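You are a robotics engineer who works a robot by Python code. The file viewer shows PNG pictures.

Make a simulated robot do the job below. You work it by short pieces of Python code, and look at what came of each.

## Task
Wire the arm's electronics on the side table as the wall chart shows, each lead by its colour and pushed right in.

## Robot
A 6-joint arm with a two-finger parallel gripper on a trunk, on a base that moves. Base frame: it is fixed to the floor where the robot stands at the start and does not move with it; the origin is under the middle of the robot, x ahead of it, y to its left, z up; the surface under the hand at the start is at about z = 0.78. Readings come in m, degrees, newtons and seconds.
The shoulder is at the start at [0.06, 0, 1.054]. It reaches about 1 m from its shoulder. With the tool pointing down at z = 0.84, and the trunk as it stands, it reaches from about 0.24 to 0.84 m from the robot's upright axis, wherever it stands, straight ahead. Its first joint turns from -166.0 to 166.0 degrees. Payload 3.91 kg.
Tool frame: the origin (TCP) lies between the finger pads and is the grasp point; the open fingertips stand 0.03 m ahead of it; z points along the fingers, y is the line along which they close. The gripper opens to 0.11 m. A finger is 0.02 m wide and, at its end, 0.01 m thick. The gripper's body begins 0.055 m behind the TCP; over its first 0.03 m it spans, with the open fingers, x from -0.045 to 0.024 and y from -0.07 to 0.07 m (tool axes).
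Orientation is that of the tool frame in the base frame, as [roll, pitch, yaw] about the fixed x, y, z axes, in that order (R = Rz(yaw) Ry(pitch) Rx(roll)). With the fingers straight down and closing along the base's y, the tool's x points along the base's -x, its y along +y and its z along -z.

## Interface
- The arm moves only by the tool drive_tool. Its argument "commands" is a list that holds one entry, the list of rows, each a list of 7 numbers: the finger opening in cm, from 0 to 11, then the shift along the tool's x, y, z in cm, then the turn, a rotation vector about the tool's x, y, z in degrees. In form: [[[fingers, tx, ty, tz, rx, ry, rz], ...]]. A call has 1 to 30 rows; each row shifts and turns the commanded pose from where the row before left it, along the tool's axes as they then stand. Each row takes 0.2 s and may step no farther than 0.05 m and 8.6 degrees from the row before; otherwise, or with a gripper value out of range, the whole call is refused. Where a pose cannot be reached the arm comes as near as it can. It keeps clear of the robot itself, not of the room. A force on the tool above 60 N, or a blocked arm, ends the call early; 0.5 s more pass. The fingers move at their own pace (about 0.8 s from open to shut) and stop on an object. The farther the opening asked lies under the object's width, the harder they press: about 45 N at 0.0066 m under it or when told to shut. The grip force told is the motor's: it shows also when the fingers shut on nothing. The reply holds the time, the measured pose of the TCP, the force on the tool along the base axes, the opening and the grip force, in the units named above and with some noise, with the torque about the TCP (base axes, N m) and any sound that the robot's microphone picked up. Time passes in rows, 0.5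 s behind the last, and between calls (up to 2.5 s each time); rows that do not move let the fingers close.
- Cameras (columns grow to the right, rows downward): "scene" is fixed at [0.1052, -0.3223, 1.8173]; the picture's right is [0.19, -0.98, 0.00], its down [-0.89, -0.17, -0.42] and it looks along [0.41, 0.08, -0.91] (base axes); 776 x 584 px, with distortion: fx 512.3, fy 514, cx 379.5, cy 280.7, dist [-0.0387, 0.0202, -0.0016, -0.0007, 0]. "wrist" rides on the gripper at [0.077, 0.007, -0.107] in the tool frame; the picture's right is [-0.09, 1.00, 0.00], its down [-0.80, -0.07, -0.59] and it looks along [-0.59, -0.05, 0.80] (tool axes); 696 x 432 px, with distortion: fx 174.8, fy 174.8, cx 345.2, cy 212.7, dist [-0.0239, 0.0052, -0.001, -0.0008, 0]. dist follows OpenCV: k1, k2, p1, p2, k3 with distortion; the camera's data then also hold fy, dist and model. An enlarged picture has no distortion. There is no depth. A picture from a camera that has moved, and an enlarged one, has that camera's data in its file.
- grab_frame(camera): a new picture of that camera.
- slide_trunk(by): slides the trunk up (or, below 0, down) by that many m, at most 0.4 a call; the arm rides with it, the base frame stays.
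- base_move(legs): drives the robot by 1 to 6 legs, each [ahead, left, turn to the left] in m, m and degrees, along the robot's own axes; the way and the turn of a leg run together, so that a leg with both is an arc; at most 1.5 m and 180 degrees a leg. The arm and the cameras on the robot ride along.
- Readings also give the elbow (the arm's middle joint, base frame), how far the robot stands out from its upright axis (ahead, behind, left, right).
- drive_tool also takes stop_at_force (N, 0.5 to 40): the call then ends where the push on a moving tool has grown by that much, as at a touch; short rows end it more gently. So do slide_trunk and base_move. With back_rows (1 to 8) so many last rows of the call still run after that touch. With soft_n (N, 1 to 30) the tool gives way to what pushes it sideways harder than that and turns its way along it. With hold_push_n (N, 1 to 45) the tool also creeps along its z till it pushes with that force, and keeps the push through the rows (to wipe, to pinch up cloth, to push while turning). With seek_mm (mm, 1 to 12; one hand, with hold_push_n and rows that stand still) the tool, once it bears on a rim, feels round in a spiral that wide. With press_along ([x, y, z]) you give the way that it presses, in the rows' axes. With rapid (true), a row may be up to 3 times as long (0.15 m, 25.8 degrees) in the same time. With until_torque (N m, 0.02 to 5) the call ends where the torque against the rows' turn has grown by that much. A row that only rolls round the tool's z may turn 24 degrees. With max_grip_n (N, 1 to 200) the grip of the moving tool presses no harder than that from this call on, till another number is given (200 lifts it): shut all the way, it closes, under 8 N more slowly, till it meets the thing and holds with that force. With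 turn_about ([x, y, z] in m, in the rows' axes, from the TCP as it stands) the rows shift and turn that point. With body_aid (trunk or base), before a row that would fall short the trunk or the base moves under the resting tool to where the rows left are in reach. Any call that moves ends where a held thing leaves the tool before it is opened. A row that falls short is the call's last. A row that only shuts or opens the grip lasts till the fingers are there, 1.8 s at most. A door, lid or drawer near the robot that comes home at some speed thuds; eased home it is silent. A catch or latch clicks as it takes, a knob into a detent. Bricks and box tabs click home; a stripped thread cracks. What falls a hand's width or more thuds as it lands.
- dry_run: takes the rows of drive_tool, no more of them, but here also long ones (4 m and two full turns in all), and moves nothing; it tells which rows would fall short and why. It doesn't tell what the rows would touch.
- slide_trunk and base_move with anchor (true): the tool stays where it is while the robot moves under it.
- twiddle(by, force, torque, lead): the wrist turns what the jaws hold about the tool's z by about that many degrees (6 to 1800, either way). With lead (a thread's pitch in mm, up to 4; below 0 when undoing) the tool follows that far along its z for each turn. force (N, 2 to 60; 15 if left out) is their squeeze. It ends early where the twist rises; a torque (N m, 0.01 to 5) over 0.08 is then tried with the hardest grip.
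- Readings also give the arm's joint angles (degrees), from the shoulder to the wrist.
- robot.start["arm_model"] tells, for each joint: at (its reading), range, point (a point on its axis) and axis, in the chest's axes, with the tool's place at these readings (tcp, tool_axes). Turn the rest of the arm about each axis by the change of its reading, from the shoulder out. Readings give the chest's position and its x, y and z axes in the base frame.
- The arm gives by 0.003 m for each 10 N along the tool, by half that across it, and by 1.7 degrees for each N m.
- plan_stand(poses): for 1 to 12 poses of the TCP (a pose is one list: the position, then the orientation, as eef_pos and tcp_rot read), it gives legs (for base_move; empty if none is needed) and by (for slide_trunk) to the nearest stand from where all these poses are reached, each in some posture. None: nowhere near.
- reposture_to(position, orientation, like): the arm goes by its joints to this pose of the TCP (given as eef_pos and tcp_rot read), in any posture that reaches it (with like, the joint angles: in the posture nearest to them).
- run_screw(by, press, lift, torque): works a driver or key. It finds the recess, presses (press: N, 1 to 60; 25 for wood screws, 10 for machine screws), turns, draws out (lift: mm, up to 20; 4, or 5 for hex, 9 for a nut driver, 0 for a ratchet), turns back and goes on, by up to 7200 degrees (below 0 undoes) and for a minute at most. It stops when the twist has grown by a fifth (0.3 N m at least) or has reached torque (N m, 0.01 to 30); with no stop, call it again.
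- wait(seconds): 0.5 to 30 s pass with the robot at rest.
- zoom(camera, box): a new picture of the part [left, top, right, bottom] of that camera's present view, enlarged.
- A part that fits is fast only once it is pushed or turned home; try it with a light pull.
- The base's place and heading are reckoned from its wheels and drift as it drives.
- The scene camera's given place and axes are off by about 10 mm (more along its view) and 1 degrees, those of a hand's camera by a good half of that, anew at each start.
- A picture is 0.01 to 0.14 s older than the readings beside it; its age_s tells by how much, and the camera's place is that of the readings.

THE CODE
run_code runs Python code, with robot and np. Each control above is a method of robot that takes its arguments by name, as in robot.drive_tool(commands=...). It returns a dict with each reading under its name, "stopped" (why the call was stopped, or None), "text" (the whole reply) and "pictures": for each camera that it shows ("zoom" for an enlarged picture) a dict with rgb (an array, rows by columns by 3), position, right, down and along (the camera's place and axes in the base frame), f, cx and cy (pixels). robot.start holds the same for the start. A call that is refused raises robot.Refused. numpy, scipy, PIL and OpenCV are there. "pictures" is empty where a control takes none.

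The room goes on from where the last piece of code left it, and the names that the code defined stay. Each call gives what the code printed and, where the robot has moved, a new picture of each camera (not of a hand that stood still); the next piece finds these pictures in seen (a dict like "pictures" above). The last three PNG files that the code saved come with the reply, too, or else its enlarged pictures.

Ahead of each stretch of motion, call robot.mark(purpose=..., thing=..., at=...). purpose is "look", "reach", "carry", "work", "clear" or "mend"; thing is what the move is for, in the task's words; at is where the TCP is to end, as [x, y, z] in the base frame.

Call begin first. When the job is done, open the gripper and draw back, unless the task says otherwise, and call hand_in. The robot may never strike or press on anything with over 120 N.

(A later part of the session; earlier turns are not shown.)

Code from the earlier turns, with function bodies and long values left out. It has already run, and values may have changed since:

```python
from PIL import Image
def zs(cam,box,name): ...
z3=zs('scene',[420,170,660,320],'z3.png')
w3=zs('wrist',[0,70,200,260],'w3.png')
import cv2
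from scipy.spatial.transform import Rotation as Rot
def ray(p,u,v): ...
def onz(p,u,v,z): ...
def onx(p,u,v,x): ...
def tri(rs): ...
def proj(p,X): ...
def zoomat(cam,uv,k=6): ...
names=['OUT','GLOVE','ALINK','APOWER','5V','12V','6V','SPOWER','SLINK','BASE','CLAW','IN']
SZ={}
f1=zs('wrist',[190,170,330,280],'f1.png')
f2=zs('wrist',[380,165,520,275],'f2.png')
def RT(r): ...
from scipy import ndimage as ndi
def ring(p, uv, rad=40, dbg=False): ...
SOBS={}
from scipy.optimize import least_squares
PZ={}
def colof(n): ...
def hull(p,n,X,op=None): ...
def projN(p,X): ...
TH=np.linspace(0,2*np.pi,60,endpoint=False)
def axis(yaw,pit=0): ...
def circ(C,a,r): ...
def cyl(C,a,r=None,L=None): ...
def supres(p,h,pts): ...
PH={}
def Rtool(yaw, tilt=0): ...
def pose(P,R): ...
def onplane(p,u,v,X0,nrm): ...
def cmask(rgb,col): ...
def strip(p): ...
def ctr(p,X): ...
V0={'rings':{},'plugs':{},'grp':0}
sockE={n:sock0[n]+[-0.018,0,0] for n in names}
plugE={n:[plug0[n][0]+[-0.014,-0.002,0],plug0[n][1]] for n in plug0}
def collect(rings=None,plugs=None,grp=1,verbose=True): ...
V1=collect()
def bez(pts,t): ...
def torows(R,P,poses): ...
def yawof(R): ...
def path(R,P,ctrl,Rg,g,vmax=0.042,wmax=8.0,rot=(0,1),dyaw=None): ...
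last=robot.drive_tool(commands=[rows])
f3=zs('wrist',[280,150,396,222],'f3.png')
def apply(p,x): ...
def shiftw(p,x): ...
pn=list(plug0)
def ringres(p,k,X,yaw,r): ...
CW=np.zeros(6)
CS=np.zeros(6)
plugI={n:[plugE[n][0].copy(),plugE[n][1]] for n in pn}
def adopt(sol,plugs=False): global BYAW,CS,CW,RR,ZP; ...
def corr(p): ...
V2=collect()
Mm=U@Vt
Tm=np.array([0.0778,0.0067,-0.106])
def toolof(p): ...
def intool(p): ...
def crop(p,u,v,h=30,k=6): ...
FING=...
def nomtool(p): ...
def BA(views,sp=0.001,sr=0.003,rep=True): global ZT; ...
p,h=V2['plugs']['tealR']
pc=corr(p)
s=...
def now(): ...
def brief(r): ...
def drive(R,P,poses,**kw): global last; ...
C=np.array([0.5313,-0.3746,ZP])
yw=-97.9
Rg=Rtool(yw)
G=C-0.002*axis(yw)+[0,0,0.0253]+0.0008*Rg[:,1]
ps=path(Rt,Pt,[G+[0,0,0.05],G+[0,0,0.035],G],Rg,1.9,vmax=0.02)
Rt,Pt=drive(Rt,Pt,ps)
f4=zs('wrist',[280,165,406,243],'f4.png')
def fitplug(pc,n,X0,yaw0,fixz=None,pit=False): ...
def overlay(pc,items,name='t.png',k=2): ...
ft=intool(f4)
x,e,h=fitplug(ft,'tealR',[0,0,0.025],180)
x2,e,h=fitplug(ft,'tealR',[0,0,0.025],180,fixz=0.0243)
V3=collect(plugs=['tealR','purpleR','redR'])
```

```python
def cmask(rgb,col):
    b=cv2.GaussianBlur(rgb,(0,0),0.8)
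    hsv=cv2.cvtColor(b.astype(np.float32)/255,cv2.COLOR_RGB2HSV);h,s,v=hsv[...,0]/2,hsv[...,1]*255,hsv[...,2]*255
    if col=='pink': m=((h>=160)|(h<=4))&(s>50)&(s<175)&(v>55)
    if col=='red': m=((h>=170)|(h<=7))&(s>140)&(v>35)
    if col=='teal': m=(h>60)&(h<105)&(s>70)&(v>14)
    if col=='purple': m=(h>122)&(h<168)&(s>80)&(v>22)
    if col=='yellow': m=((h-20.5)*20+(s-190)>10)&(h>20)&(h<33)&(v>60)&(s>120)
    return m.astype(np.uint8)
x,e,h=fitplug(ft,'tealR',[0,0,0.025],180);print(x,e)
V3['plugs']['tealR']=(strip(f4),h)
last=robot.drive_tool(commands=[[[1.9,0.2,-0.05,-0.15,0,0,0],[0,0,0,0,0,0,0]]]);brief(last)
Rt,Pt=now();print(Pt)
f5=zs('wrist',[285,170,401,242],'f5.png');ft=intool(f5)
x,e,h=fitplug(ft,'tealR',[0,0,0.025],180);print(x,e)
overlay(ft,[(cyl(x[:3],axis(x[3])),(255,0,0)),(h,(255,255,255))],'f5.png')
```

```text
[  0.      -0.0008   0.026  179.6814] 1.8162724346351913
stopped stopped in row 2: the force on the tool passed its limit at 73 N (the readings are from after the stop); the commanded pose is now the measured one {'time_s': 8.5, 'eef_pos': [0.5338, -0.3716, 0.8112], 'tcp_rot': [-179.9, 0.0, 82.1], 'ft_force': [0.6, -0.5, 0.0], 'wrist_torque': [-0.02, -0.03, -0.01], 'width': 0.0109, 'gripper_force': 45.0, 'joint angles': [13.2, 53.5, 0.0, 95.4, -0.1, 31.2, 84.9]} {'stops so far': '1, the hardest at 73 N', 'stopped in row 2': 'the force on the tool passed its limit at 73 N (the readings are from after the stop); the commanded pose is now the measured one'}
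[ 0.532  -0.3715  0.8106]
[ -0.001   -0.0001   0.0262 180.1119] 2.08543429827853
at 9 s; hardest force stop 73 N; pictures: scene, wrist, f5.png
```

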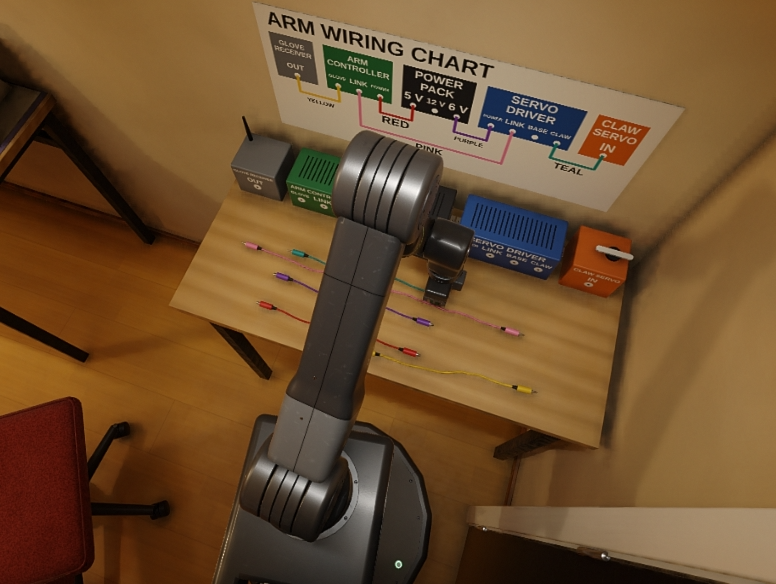

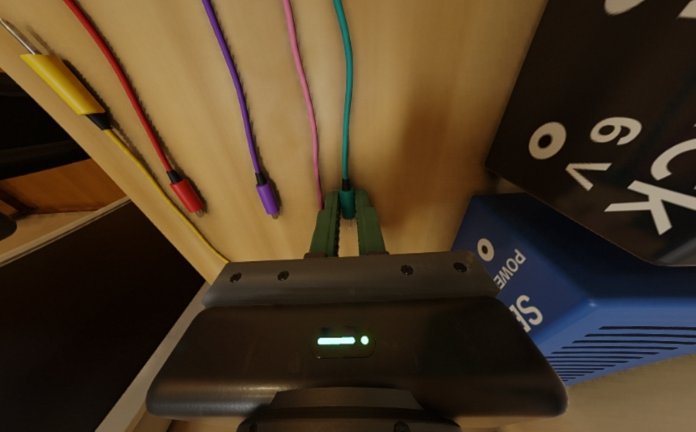

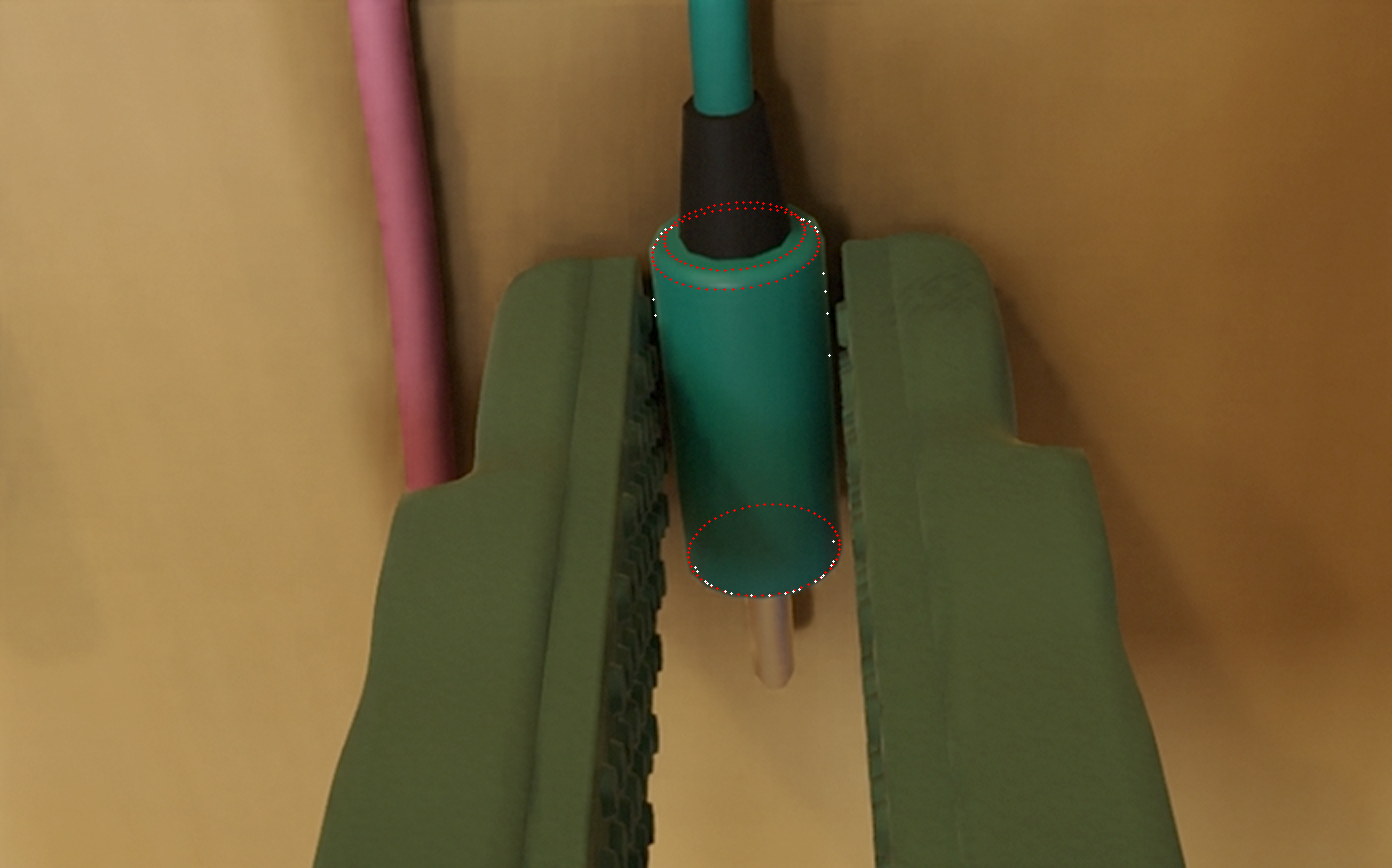

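```python
def fitring(pc,k,X0,yaw):
    s=least_squares(lambda x:ringres(pc,k,x,yaw,RR),X0,x_scale=[.001]*3);return s.x,np.std(s.fun)
V4=collect(plugs=['purpleR','redR']);print()
for V in (V2,V3,V4):
    R_,P_=toolof(V['W'])
    for n,(p,k) in V['rings'].items():
        X,e=fitring(corr(p),k,sockE[n],BYAW);print(n,(X-sockE[n])*1000,e,'below tcp',P_[2]-X[2])
adopt(BA([V0,V1,V2,V3,V4],rep=False),True)
print(sockE['IN'],sockE['CLAW'],sockE['IN'][2]-ZP)
# servo horn and box top relative to the IN socket
nr=axis(BYAW);lf=axis(BYAW+90)
z3c=apply(z3,CS)
top=onplane(z3c,493,355,sockE['IN'],nr);print('top',top)
for uv in [(567,300),(688,333),(620,345)]:
    for dz in (0.0,0.012,0.02):
        X=onz(z3c,*uv,top[2]+dz)-sockE['IN'];print(uv,dz,X@nr,X@lf)
X,e=tri([ray(z3c,567,300),ray(corr(w3),131,386)]);print(X,e,(X-sockE['IN'])@nr,(X-sockE['IN'])@lf)
Image.fromarray(np.zeros((8,8,3),np.uint8)).save('t.png')
```

```text
6V 25.0; SPOWER 8.6; 
 purpleR [  0.4621  -0.3535 -99.0168   0.0059   0.0285] 2.06
 redR [  0.391   -0.3348 -98.608    0.0064   0.0285] 0.9
12V [-0.263   1.1886 -0.0049] 0.24461073637526548 below tcp 0.05882695272968974
6V [-0.6508  1.311   0.6976] 0.2965832467126618 below tcp 0.05791825716923993
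SPOWER [-0.2322  0.6914 -0.2516] 0.09976314019322277 below tcp 0.058939347053553415
SLINK [-0.8066  2.0467  1.1371] 0.11541559649224149 below tcp 0.05751812721473082
6V [-0.4241  0.5603  2.1403] 0.6825549562309717 below tcp -0.008036940513198587
SPOWER [-0.0833  0.4568  1.7956] 0.13650380736730847 below tcp -0.007620407196280876
6V [-0.7504  1.111   1.5928] 0.6955595357515103 below tcp -0.007104814345450516
SPOWER [-0.5696  0.9699  1.4959] 0.09321523426913342 below tcp -0.006936081410283901
sd cw [0.0003 0.0011 0.0016 0.0018 0.0018 0.0017] zp 0.0019977753799869094 finger [0.0302 0.0096 0.0007]
CW [-0.0006 -0.0045 -0.0038  0.0109 -0.0084 -0.0062] CS [ 0.0001  0.0059 -0.0102 -0.0188  0.0049  0.0097] zp 0.784053227180938 yaw -8.478294851629078 rr 0.00914111827712972
[ 0.5986 -0.6905  0.8173] [ 0.6147 -0.5809  0.8173] 0.03321993437862858
top [ 0.6067 -0.6366  0.879 ]
(567, 300) 0.0 0.054789577900272834 0.015922835599587137
(567, 300) 0.012 0.04709241467400418 0.019379085136165364
(567, 300) 0.02 0.04196097252315851 0.021683251493884274
(688, 333) 0.0 0.05596978933051101 -0.0616536610608172
(688, 333) 0.012 0.04825764044686026 -0.05721238903583473
(688, 333) 0.02 0.04311620785775981 -0.05425154101917964
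(620, 345) 0.0 0.03327546757026299 -0.021470279706301196
(620, 345) 0.012 0.025851478351656115 -0.017539233535775575
(620, 345) 0.02 0.02090215220591806 -0.014918536088758587
[ 0.6527 -0.6801  0.8867] [np.float64(0.0017830060728914205), np.float64(0.0017830060728913774)] 0.05194149185770278 0.018250515620428405
at 9 s; pictures: t.png
```

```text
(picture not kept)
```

```python
def preins(n,gap=0.018,tip=0.0285,zh=0.026):
    return sockE[n]-(tip+gap)*axis(BYAW)+[0,0,zh]
Rt,Pt=now()
G=preins('IN');nr=axis(BYAW);lf=axis(BYAW+90);up=np.array([0,0,1.])
ps=path(Rt,Pt,[Pt+0.09*up-0.01*lf,G+0.04*up-0.025*nr+0.02*lf,G],Rtool(BYAW),0,vmax=0.035,rot=(0.08,0.97))
print(robot.dry_run(commands=[torows(Rt,Pt,ps)])['text'])
robot.mark(purpose='carry',thing='teal lead to CLAW SERVO IN',at=list(map(float,preins('IN',-0.0135))))
Rt,Pt=drive(Rt,Pt,ps)
f6=zs('wrist',[282,175,412,256],'f6.png');ft=intool(f6)
```

```text
every row is in reach
stopped None {'time_s': 12.5, 'eef_pos': [0.5528, -0.6832, 0.8428], 'tcp_rot': [179.8, 0.2, 171.4], 'ft_force': [0.4, 1.4, -0.6], 'wrist_torque': [0.03, -0.01, -0.02], 'width': 0.0109, 'gripper_force': 44.4, 'joint angles': [41.1, 65.6, 0.0, 55.3, 0.2, 58.8, -32.5]} {'stops so far': '1, the hardest at 73 N'}
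15 rows; err mm [ 0.2261  0.3715 -0.632 ] deg [-0.0269 -0.3999 -0.078 ]
at 13 s; pictures: scene, wrist, f6.png
```

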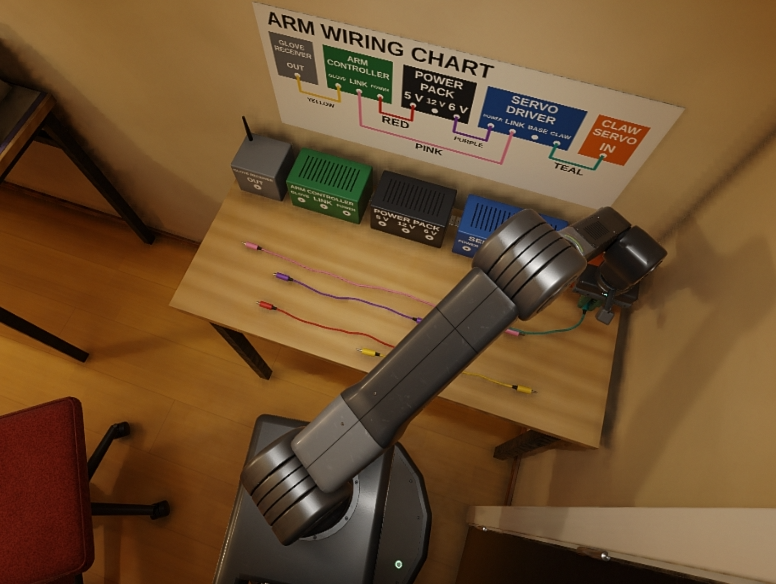

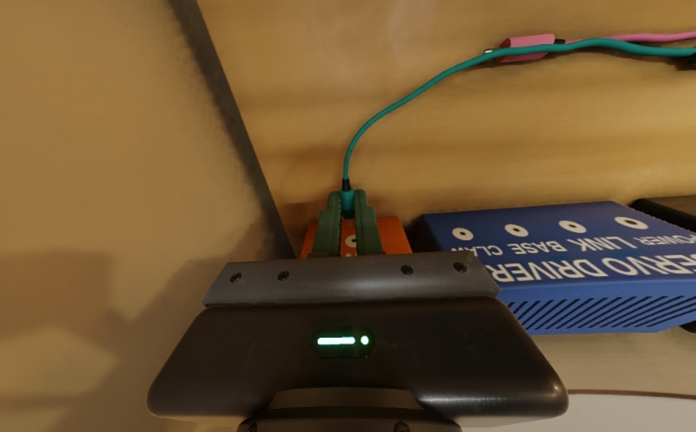

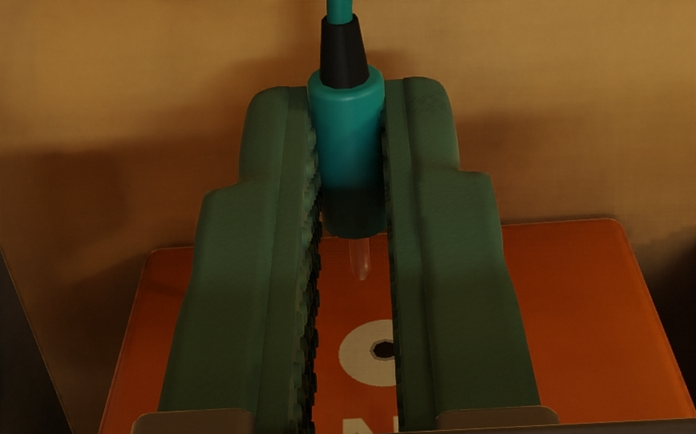

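```python
def occluded(pc,X,w):
    # pc and X in the tool frame; fingers at |y|>w/2
    o=pc['position'];out=np.zeros(len(X),bool)
    for xx in (-0.0125,0,0.0125):
        t=(xx-o[0])/(X[:,0]-o[0]);Q=o+(X-o)*t[:,None]
        out|=(np.abs(Q[:,1])>w/2-0.0005)&(np.abs(Q[:,1])<w/2+0.017)&(Q[:,2]<0.031)
    return out
def edgefit(pc,X0,a,w=0.011,r=None,fixx=False):
    r=r or RR
    g=cv2.GaussianBlur(pc['rgb'].astype(np.float32).min(axis=2),(0,0),0.8)
    X=np.array(X0,float)
    # coarse template search in the face plane
    e1=np.cross(a,[0,0,1.]);e1/=np.linalg.norm(e1);e2=np.cross(a,e1);best=None
    def samp(P):
        uv=projN(pc,P);return ndi.map_coordinates(g,[uv[:,1],uv[:,0]],order=1,mode='nearest')
    U=np.outer(np.cos(TH),e1)+np.outer(np.sin(TH),e2)
    for d1 in np.arange(-0.006,0.0061,0.0005):
        for d2 in np.arange(-0.008,0.0081,0.0005):
            c=X+d1*e1+d2*e2;ok=~occluded(pc,c+U*r*1.08,w)&~occluded(pc,c+U*r*0.92,w)
            sc=np.sum((samp(c+U*r*0.92)-samp(c+U*r*1.08))[ok])
            if best is None or sc>best[0]: best=(sc,c)
    X=best[1]
    th=np.linspace(0,2*np.pi,180,endpoint=False);U=np.outer(np.cos(th),e1)+np.outer(np.sin(th),e2)
    for it in range(2):
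        ok=~occluded(pc,X+U*r*1.1,w)&~occluded(pc,X+U*r*0.9,w);pts=[]
        rs=np.linspace(0.9,1.1,41)
        for u in U[ok]:
            v=samp(X+np.outer(rs*r,u));hi,lo=v[:6].mean(),v[-6:].mean()
            if hi-lo<6: continue
            rr=rs[0]+np.clip((v-lo)/(hi-lo),0,1).sum()*0.005-0.0025
            pts.append(projN(pc,(X+rr*r*u)[None])[0])
        pts=np.array(pts);D=np.array([ray(pc,*q)[1] for q in pts]);o=pc['position']
        def f(c):
            Q=o+D*(((c-o)@a)/(D@a))[:,None];e=(np.linalg.norm(Q-c,axis=1)-r)/0.0001
            return np.r_[e,((c-X0)@a)/(1e-5 if fixx else 1)]
        s=least_squares(f,X,x_scale=[.001]*3,loss='soft_l1');X=s.x
    return X,pts,np.std(s.fun)*0.1
V5=collect(rings=['CLAW','BASE','SLINK','SPOWER'],plugs=[]);print()
a=Rt.T@nr
for n,(p,k) in V5['rings'].items():
    X,e=fitring(corr(p),k,sockE[n],BYAW);print(n,(X-sockE[n])*1000,round(e,2),'tool',Rt.T@(X-Pt))
X0=Rt.T@(sockE['IN']-Pt)
X,pts,e=edgefit(ft,X0,a);print('IN pred',X0,'meas',X,e,len(pts))
x,e,h=fitplug(ft,'tealR',[0,0,0.025],180);print(x,e)
x2,e,h=fitplug(ft,'tealR',[0,0,0.025],180,fixz=0.026);print(x2,e)
def pin(c,a,L=0.0135,r=0.00175): return np.vstack([circ(c+a*(0.014+L-r),a,r)[::3],[c+a*(0.014+L)]])
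c=np.array([-0.001,-0.0001,0.026])
overlay(ft,[(cyl(c,axis(180)),(255,0,0)),(pin(c,axis(180)),(0,255,0)),(h,(255,255,255)),(pts,(0,255,255)),(circ(X,a,0.00175)[::3],(0,255,0))],'t.png')
```

```text
CLAW 23.9; BASE 24.4; SLINK 25.8; SPOWER 27.8; 
CLAW [0.9179 2.787  1.4861] 0.27 tool [-0.0462  0.1132  0.0243]
BASE [1.8413 3.4048 0.5581] 0.16 tool [-0.0468  0.1674  0.0252]
SLINK [1.7577 3.3007 0.6898] 0.29 tool [-0.0464  0.2215  0.0252]
SPOWER [2.3156 4.2421 0.1974] 0.26 tool [-0.0467  0.2759  0.0258]
IN pred [-0.0462 -0.0004  0.0257] meas [-0.0485  0.0029  0.0259] 0.03013097969173538 95
[ -0.0229  -0.0024   0.0703 187.1157] 4.4490684688611655
[ -0.0006  -0.0002   0.026  182.6799] 16.72112530499143
at 13 s; pictures: t.png
```

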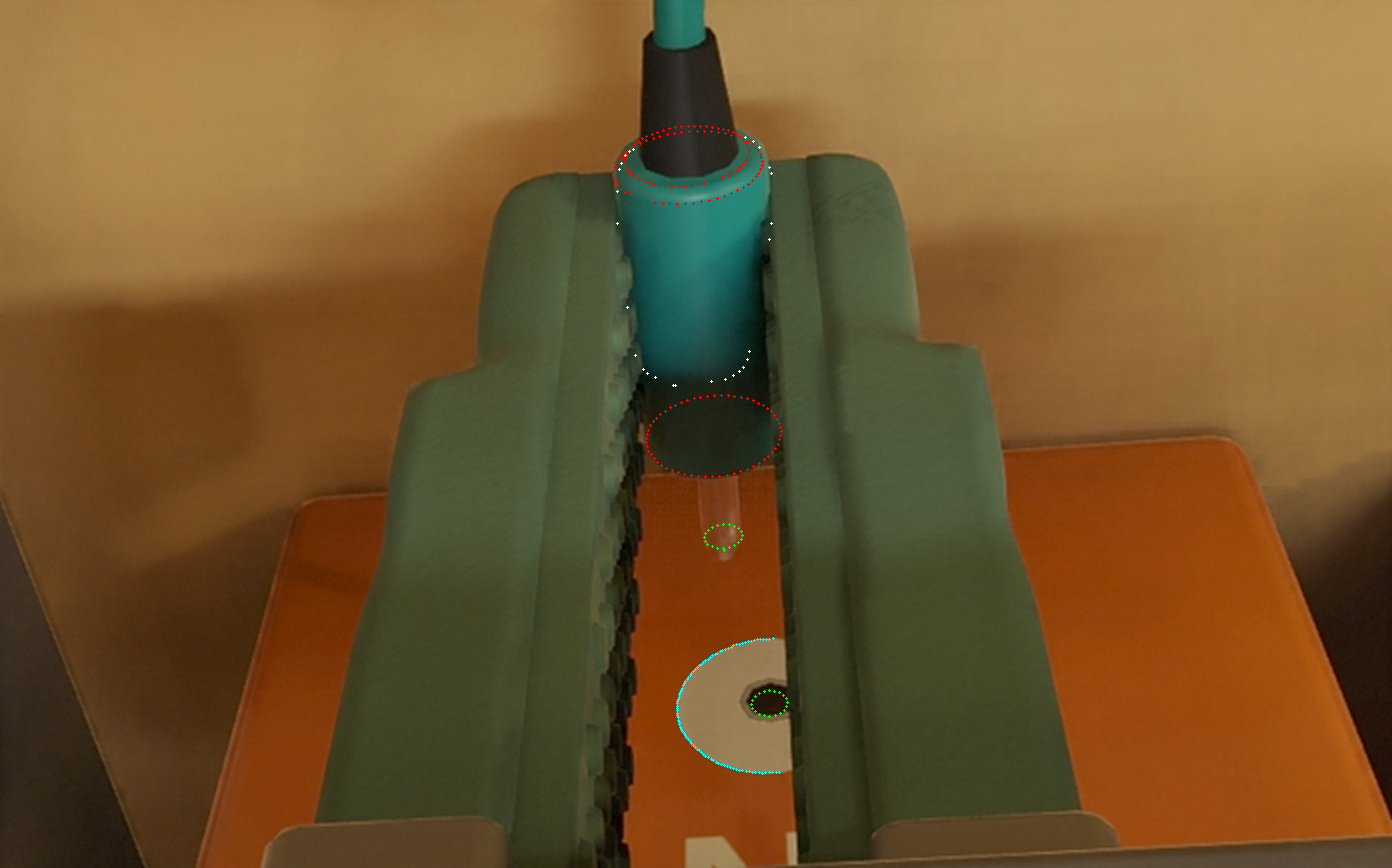

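```python
def insert_poses(R,P,Xs,c,g,pinL=0.014,over=0.002,step=0.0015):
    Sw=P+R@Xs;Rg=Rtool(BYAW);nr=axis(BYAW)
    seat=Sw-Rg@(c+[-0.014,0,0])
    d0=(seat-P)@nr;lat=(seat-P)-d0*nr
    d1=pinL+0.003
    ps=[(g,Rg,P+0.7*lat+0.3*(d0-d1)*nr),(g,Rg,P+lat+0.7*(d0-d1)*nr),(g,Rg,seat-d1*nr)]
    n=int(np.ceil((d1+over)/step))
    ps+=[(g,Rg,seat+(-d1+(d1+over)*(i+1)/n)*nr) for i in range(n)]
    return ps,seat
Xs=np.array([-0.0481,0.0029,0.0254])
ps,seat=insert_poses(Rt,Pt,Xs,c,0)
robot.mark(purpose='work',thing='push teal plug into CLAW SERVO IN',at=list(map(float,seat)))
Rt,Pt=drive(Rt,Pt,ps,stop_at_force=9)
print('to seat mm',Rt.T@(seat-Pt)*1000)
f7=zs('wrist',[289,170,405,242],'f7.png');ft=intool(f7)
overlay(ft,[(cyl(c,axis(180)),(255,0,0))],'f7.png')
```

```text
stopped stopped in row 13: the force on the tool changed by as much as was asked; the commanded pose now lies on the row's line, as far along as the tool got {'time_s': 15.9, 'eef_pos': [0.5801, -0.684, 0.8457], 'tcp_rot': [179.8, -0.4, 171.7], 'ft_force': [-1.0, 1.3, -0.5], 'wrist_torque': [-0.01, 0.0, 0.03], 'width': 0.0109, 'gripper_force': 44.7, 'joint angles': [39.6, 67.9, 0.0, 49.7, -0.1, 62.6, -30.9]} {'stops so far': '1, the hardest at 73 N', 'stopped in row 13': "the force on the tool changed by as much as was asked; the commanded pose now lies on the row's line, as far along as the tool got"}
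16 rows; err mm [-8.1169  2.8846  0.7243] deg [0.1254 0.2706 0.086 ]
to seat mm [-6.4545 -1.6671  0.6896]
at 16 s; pictures: scene, wrist, f7.png
```

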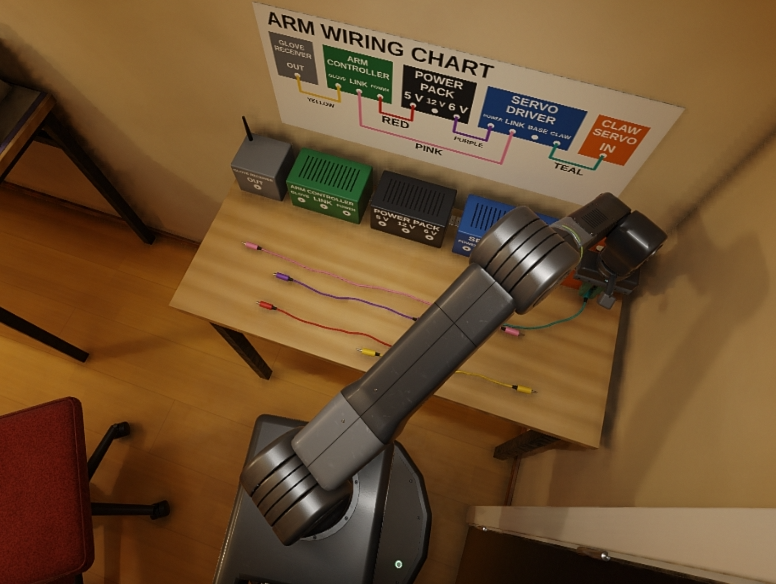

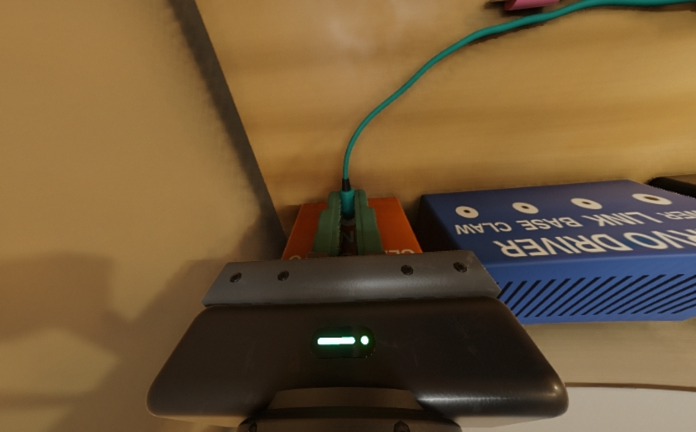

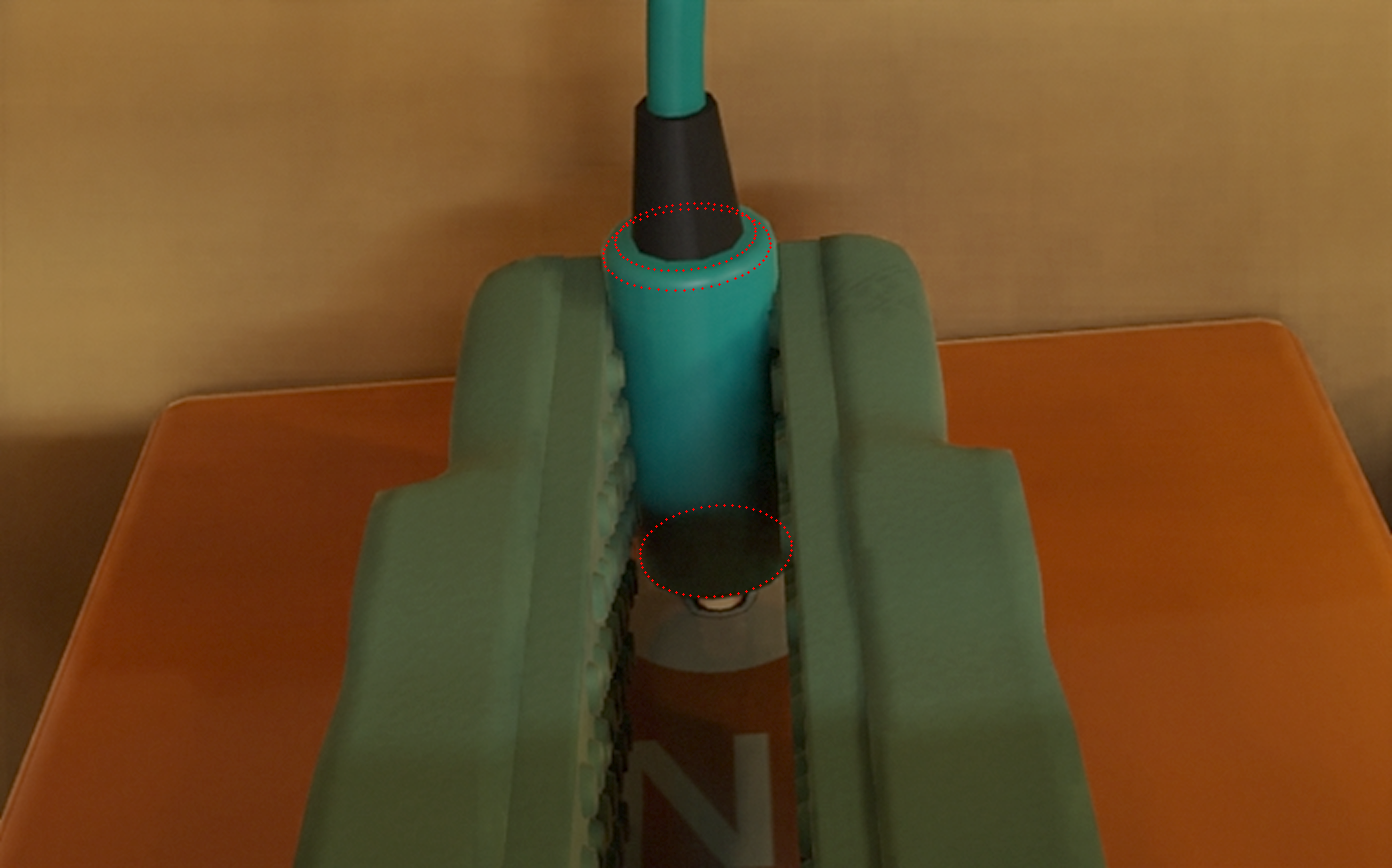

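```python
def sockx(ft,c,zs_=None):
    # depth of the socket face in the tool frame, from the ring's upper edge
    g=cv2.GaussianBlur(ft['rgb'].astype(np.float32).min(axis=2),(0,0),1.0)
    th=np.radians(np.linspace(-24,24,17));U=np.c_[0*th,np.sin(th),-np.cos(th)]
    xs=np.arange(-0.032,-0.011,0.0001);sc=[]
    def samp(P):
        uv=projN(ft,P);return ndi.map_coordinates(g,[uv[:,1],uv[:,0]],order=1,mode='nearest')
    for x in xs:
        C=np.array([x,c[1],c[2]])
        sc.append(np.mean(np.log(samp(C+U*(RR-0.0003))+3)-np.log(samp(C+U*(RR+0.0003))+3)))
    return xs[np.argmax(sc)],max(sc)
print('face x',sockx(ft,c),'plug front',c[0]-0.014)
ps=[(0,Rt,Pt+nr*0.001*(i+1)) for i in range(11)]
Rt,Pt=drive(Rt,Pt,ps,stop_at_force=24)
print('to seat mm',Rt.T@(seat-Pt)*1000)
f7=zs('wrist',[289,170,405,242],'f7.png');ft=intool(f7)
print('face x',sockx(ft,c),'plug front',c[0]-0.014)
overlay(ft,[(cyl(c,axis(180)),(255,0,0))],'f7.png')
```

```text
face x (np.float64(-0.019999999999999657), np.float32(1.1664815)) plug front -0.015
stopped None {'time_s': 18.3, 'eef_pos': [0.5853, -0.6854, 0.844], 'tcp_rot': [179.6, -0.8, 171.7], 'ft_force': [-14.3, 8.2, 4.5], 'wrist_torque': [0.15, 0.23, 0.05], 'width': 0.0109, 'gripper_force': 45.0, 'joint angles': [39.3, 69.0, 0.0, 47.4, -0.2, 64.6, -30.7]} {'heard': 'snap', 'stops so far': '1, the hardest at 73 N'}
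11 rows; err mm [-5.769  -1.1635  2.1662] deg [ 0.3462  0.6337 -0.0238]
to seat mm [-1.0368  0.327   2.8754]
face x (np.float64(-0.01489999999999951), np.float32(0.5602826)) plug front -0.015
at 18 s; pictures: scene, wrist, f7.png
```

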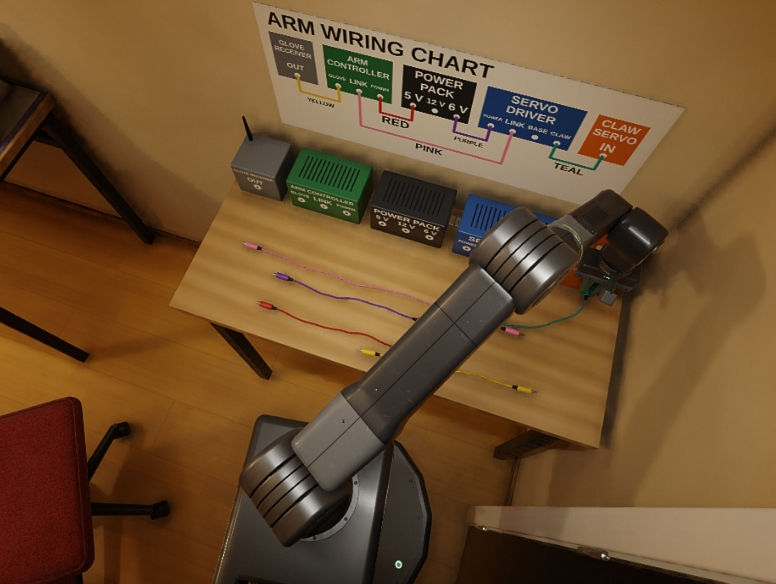

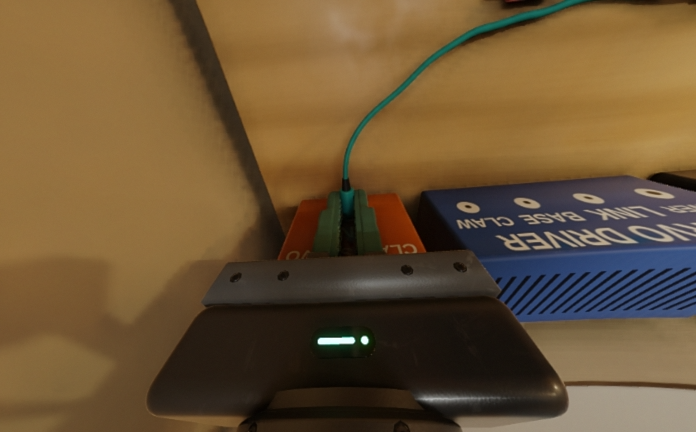

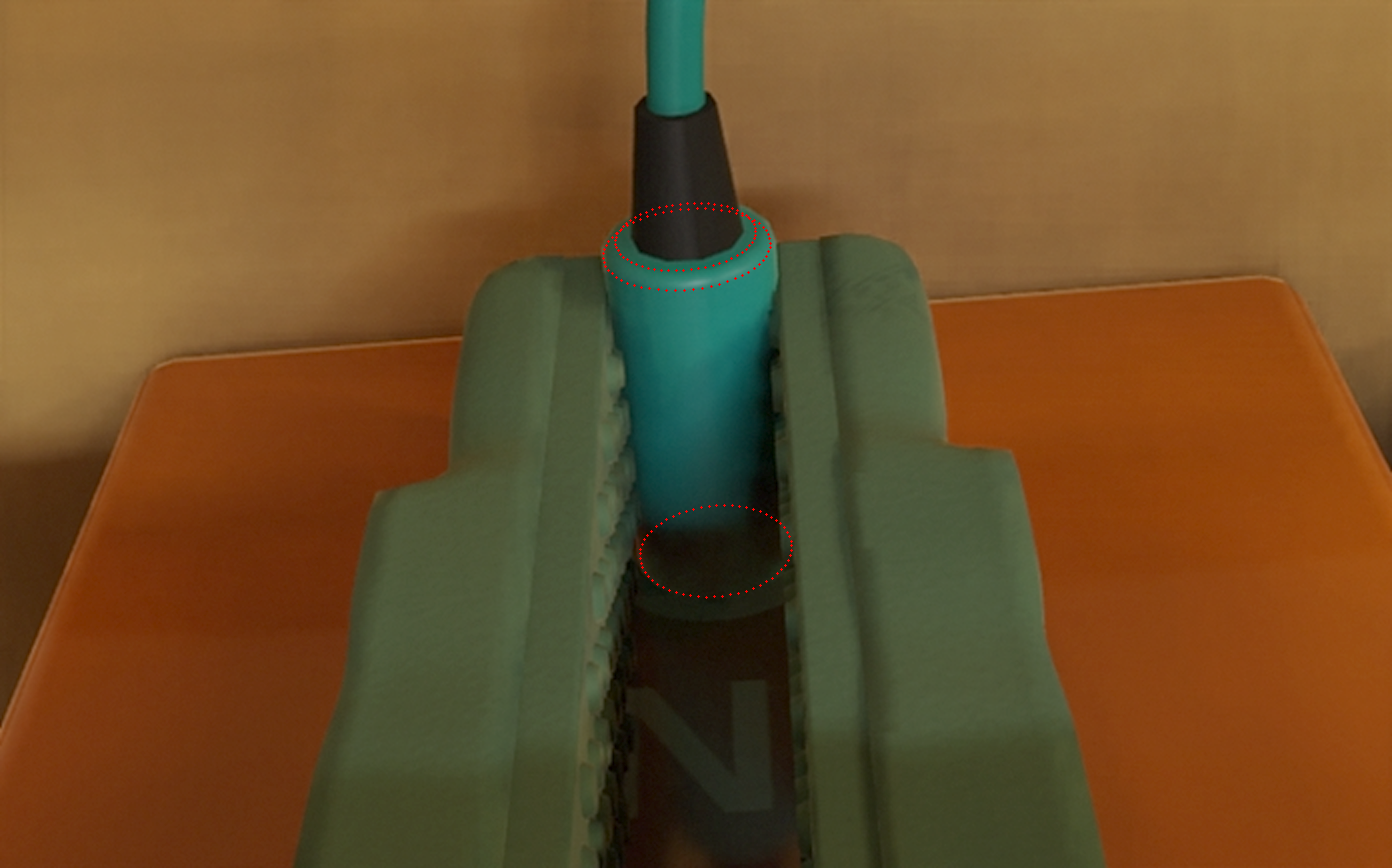

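```python
robot.mark(purpose='work',thing='light pull on teal plug in CLAW SERVO IN',at=list(map(float,Pt)))
last=robot.drive_tool(commands=[[[0,0.15,0.03,-0.03,0,0,0]]]);brief(last)
F=np.array(last['ft_force'])@nr;print('F along',F)
if F<-5:
    d=(-F+2.0)*0.033
    last=robot.drive_tool(commands=[[[0,d*0.6,0.03,-0.03,0,0,0],[0,d*0.4,0,0,0,0,0]]]);brief(last)
    print('d',d,'F along',np.array(last['ft_force'])@nr)
Rt,Pt=now();print(Pt)
f7=zs('wrist',[289,170,405,242],'f7.png');ft=intool(f7)
print('face x',sockx(ft,c),'plug front',c[0]-0.014)
s1=zs('scene',[400,240,640,400],'s1.png')
```

```text
stopped None {'time_s': 18.7, 'eef_pos': [0.5853, -0.6854, 0.844], 'tcp_rot': [179.6, -0.8, 171.7], 'ft_force': [-10.8, 3.5, 1.6], 'wrist_torque': [0.09, 0.15, 0.09], 'width': 0.0109, 'gripper_force': 45.1, 'joint angles': [39.3, 68.9, 0.0, 47.5, -0.2, 64.5, -30.7]} {'stops so far': '1, the hardest at 73 N'}
F along -11.197996867639386
stopped None {'time_s': 19.5, 'eef_pos': [0.5851, -0.6851, 0.8438], 'tcp_rot': [180.0, -0.4, 171.5], 'ft_force': [-2.9, 1.2, 0.5], 'wrist_torque': [0.0, 0.04, -0.01], 'width': 0.0109, 'gripper_force': 45.0, 'joint angles': [39.3, 68.4, 0.0, 48.5, -0.2, 63.4, -30.6]} {'stops so far': '1, the hardest at 73 N'}
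d 0.43553389663209974 F along -3.045229863182569
[ 0.5852 -0.6859  0.8444]
face x (np.float64(-0.014999999999999514), np.float32(0.5099931)) plug front -0.015
at 20 s; pictures: scene, wrist, f7.png, s1.png
```

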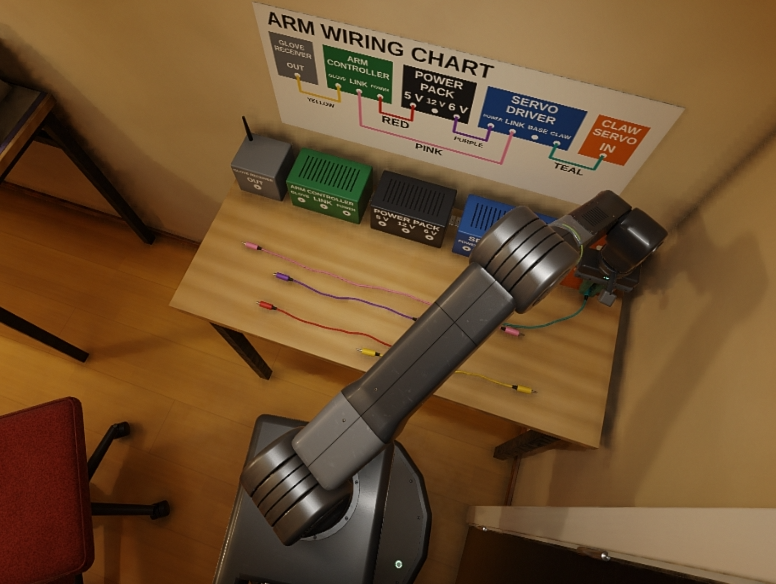

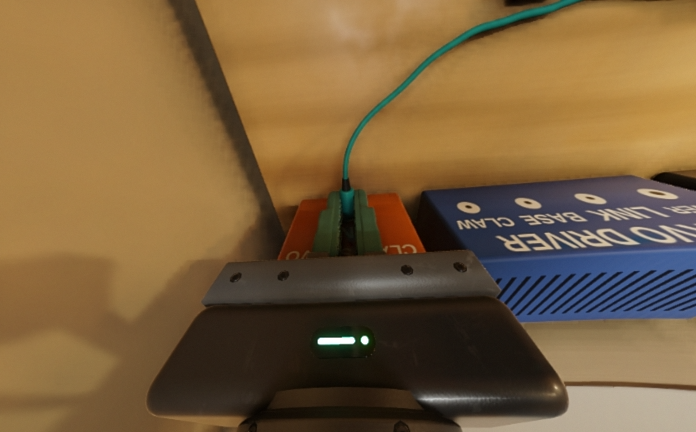

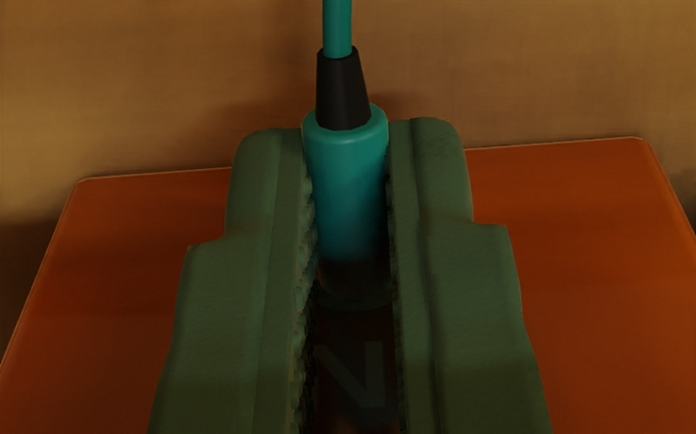

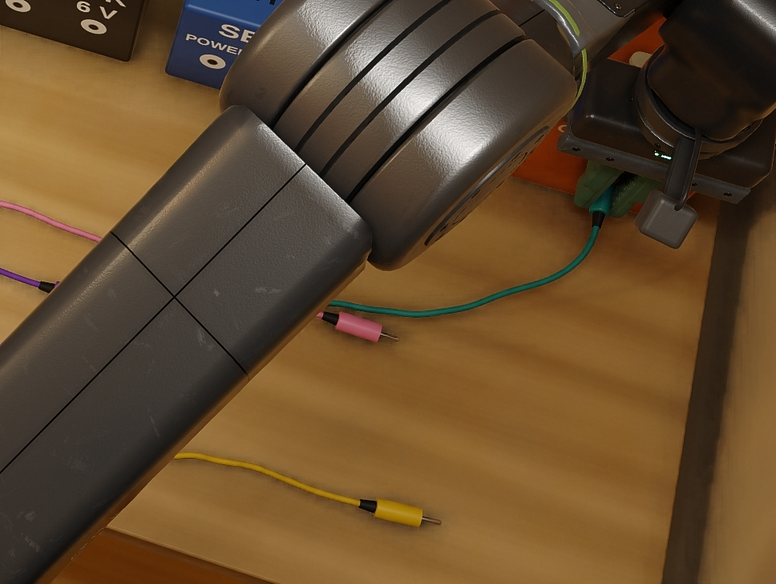

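```python
last=robot.drive_tool(commands=[[[0,0.16,0,0,0,0,0],[0,0.14,0,0,0,0,0]]]);brief(last)
print('F along',np.array(last['ft_force'])@nr)
Rt,Pt=now();print(Pt)
f7=robot.zoom(camera='wrist',box=[289,170,405,242])['pictures']['zoom'];ft=intool(f7)
print('face x',sockx(ft,c),'plug front',c[0]-0.014)
w4=zs('wrist',[480,0,696,134],'w4.png')
```

```text
stopped None {'time_s': 20.2, 'eef_pos': [0.5849, -0.6851, 0.8437], 'tcp_rot': [179.9, 0.0, 171.6], 'ft_force': [6.3, -1.9, -1.0], 'wrist_torque': [-0.04, -0.12, -0.02], 'width': 0.0109, 'gripper_force': 44.6, 'joint angles': [39.4, 68.1, 0.0, 49.1, 0.1, 62.7, -30.9]} {'stops so far': '1, the hardest at 73 N'}
F along 6.511278251954238
[ 0.5849 -0.6845  0.8444]
face x (np.float64(-0.015099999999999517), np.float32(0.51224846)) plug front -0.015
at 20 s; pictures: scene, wrist, w4.png
```

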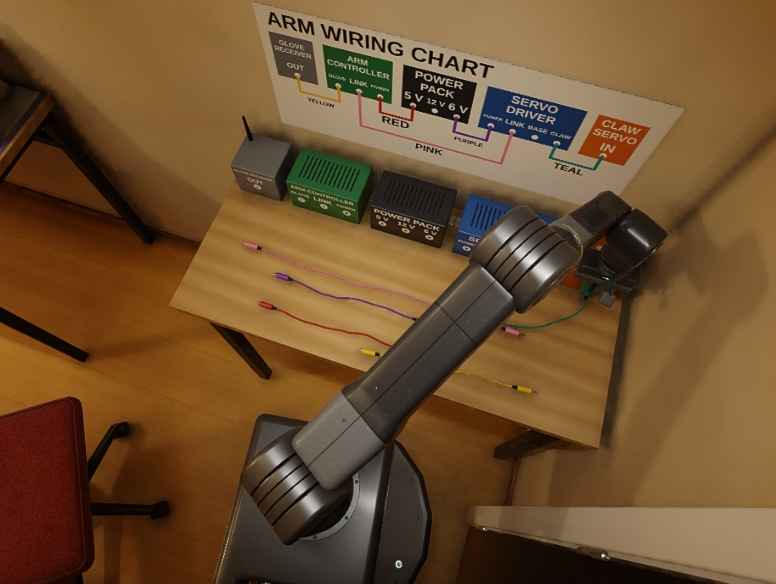

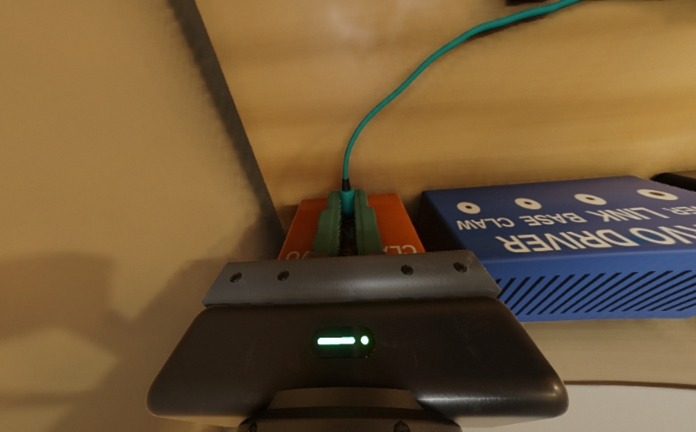

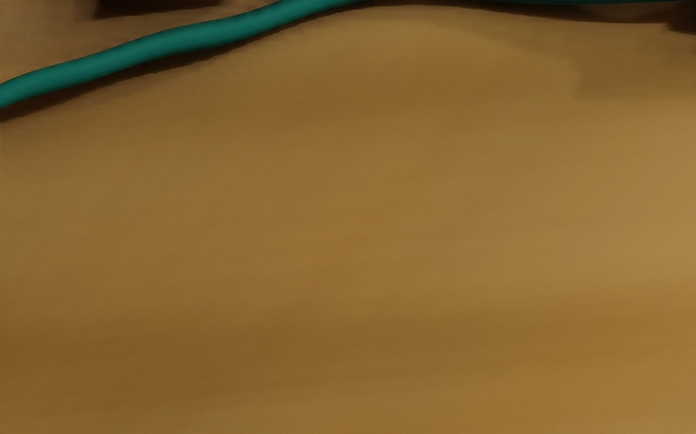

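```python
Wc=corr(V5['W']);print(onz(Wc,692,55,ZP-0.002),onz(Wc,690,68,ZP-0.006))
SEAT={'IN':Pt.copy()}
def release_to(G,yaw,g=2.2,relax=0.0,thing='',nxt='',hi=0.075,**kw):
    global last
    R,P=now()
    robot.mark(purpose='clear',thing=thing,at=list(map(float,P+0.03*up)))
    rows=([[0,-relax,0,0,0,0,0]] if relax else [])+[[g,0,0,0,0,0,0]]
    last=robot.drive_tool(commands=[rows]);brief(last)
    assert last['width']>0.018
    R,P=now()
    robot.mark(purpose='reach',thing=nxt,at=[float(G[0]),float(G[1]),float(ZP+0.027)])
    ps=path(R,P,[P+hi*up-0.02*nr,G+0.04*up,G],Rtool(yaw),g,rot=(0.12,0.97),**kw)
    return drive(R,P,ps)
Cg=np.array([0.518,-0.385,ZP])
Rt,Pt=release_to(Cg+0.08*up,81,relax=0.15,thing='teal plug in CLAW SERVO IN',nxt='teal lead, second plug')
f8=zs('wrist',[270,130,410,217],'f8.png')
s1=zs('scene',[530,240,660,338],'s1.png')
```

```text
[ 0.5118 -0.4245  0.7821] [ 0.5213 -0.4132  0.7781]
stopped None {'time_s': 21.1, 'eef_pos': [0.5831, -0.684, 0.8447], 'tcp_rot': [-179.8, 0.0, 171.6], 'ft_force': [-0.3, -0.9, 0.1], 'wrist_torque': [0.02, 0.04, 0.0], 'width': 0.0218, 'gripper_force': 0.1, 'joint angles': [39.4, 68.2, 0.0, 49.1, -0.2, 62.7, -30.8]} {'stops so far': '1, the hardest at 73 N'}
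stopped None {'time_s': 24.5, 'eef_pos': [0.5194, -0.3844, 0.8643], 'tcp_rot': [179.9, -0.2, -99.2], 'ft_force': [0.5, -0.3, -0.8], 'wrist_torque': [0.0, 0.01, 0.0], 'width': 0.0218, 'gripper_force': 0.1, 'joint angles': [15.1, 46.1, 0.0, 97.2, -0.5, 36.8, -95.4]} {'stops so far': '1, the hardest at 73 N'}
15 rows; err mm [0.0616 1.3345 0.1859] deg [-0.1722  0.1025 -0.1238]
at 25 s; pictures: scene, wrist, f8.png, s1.png
```

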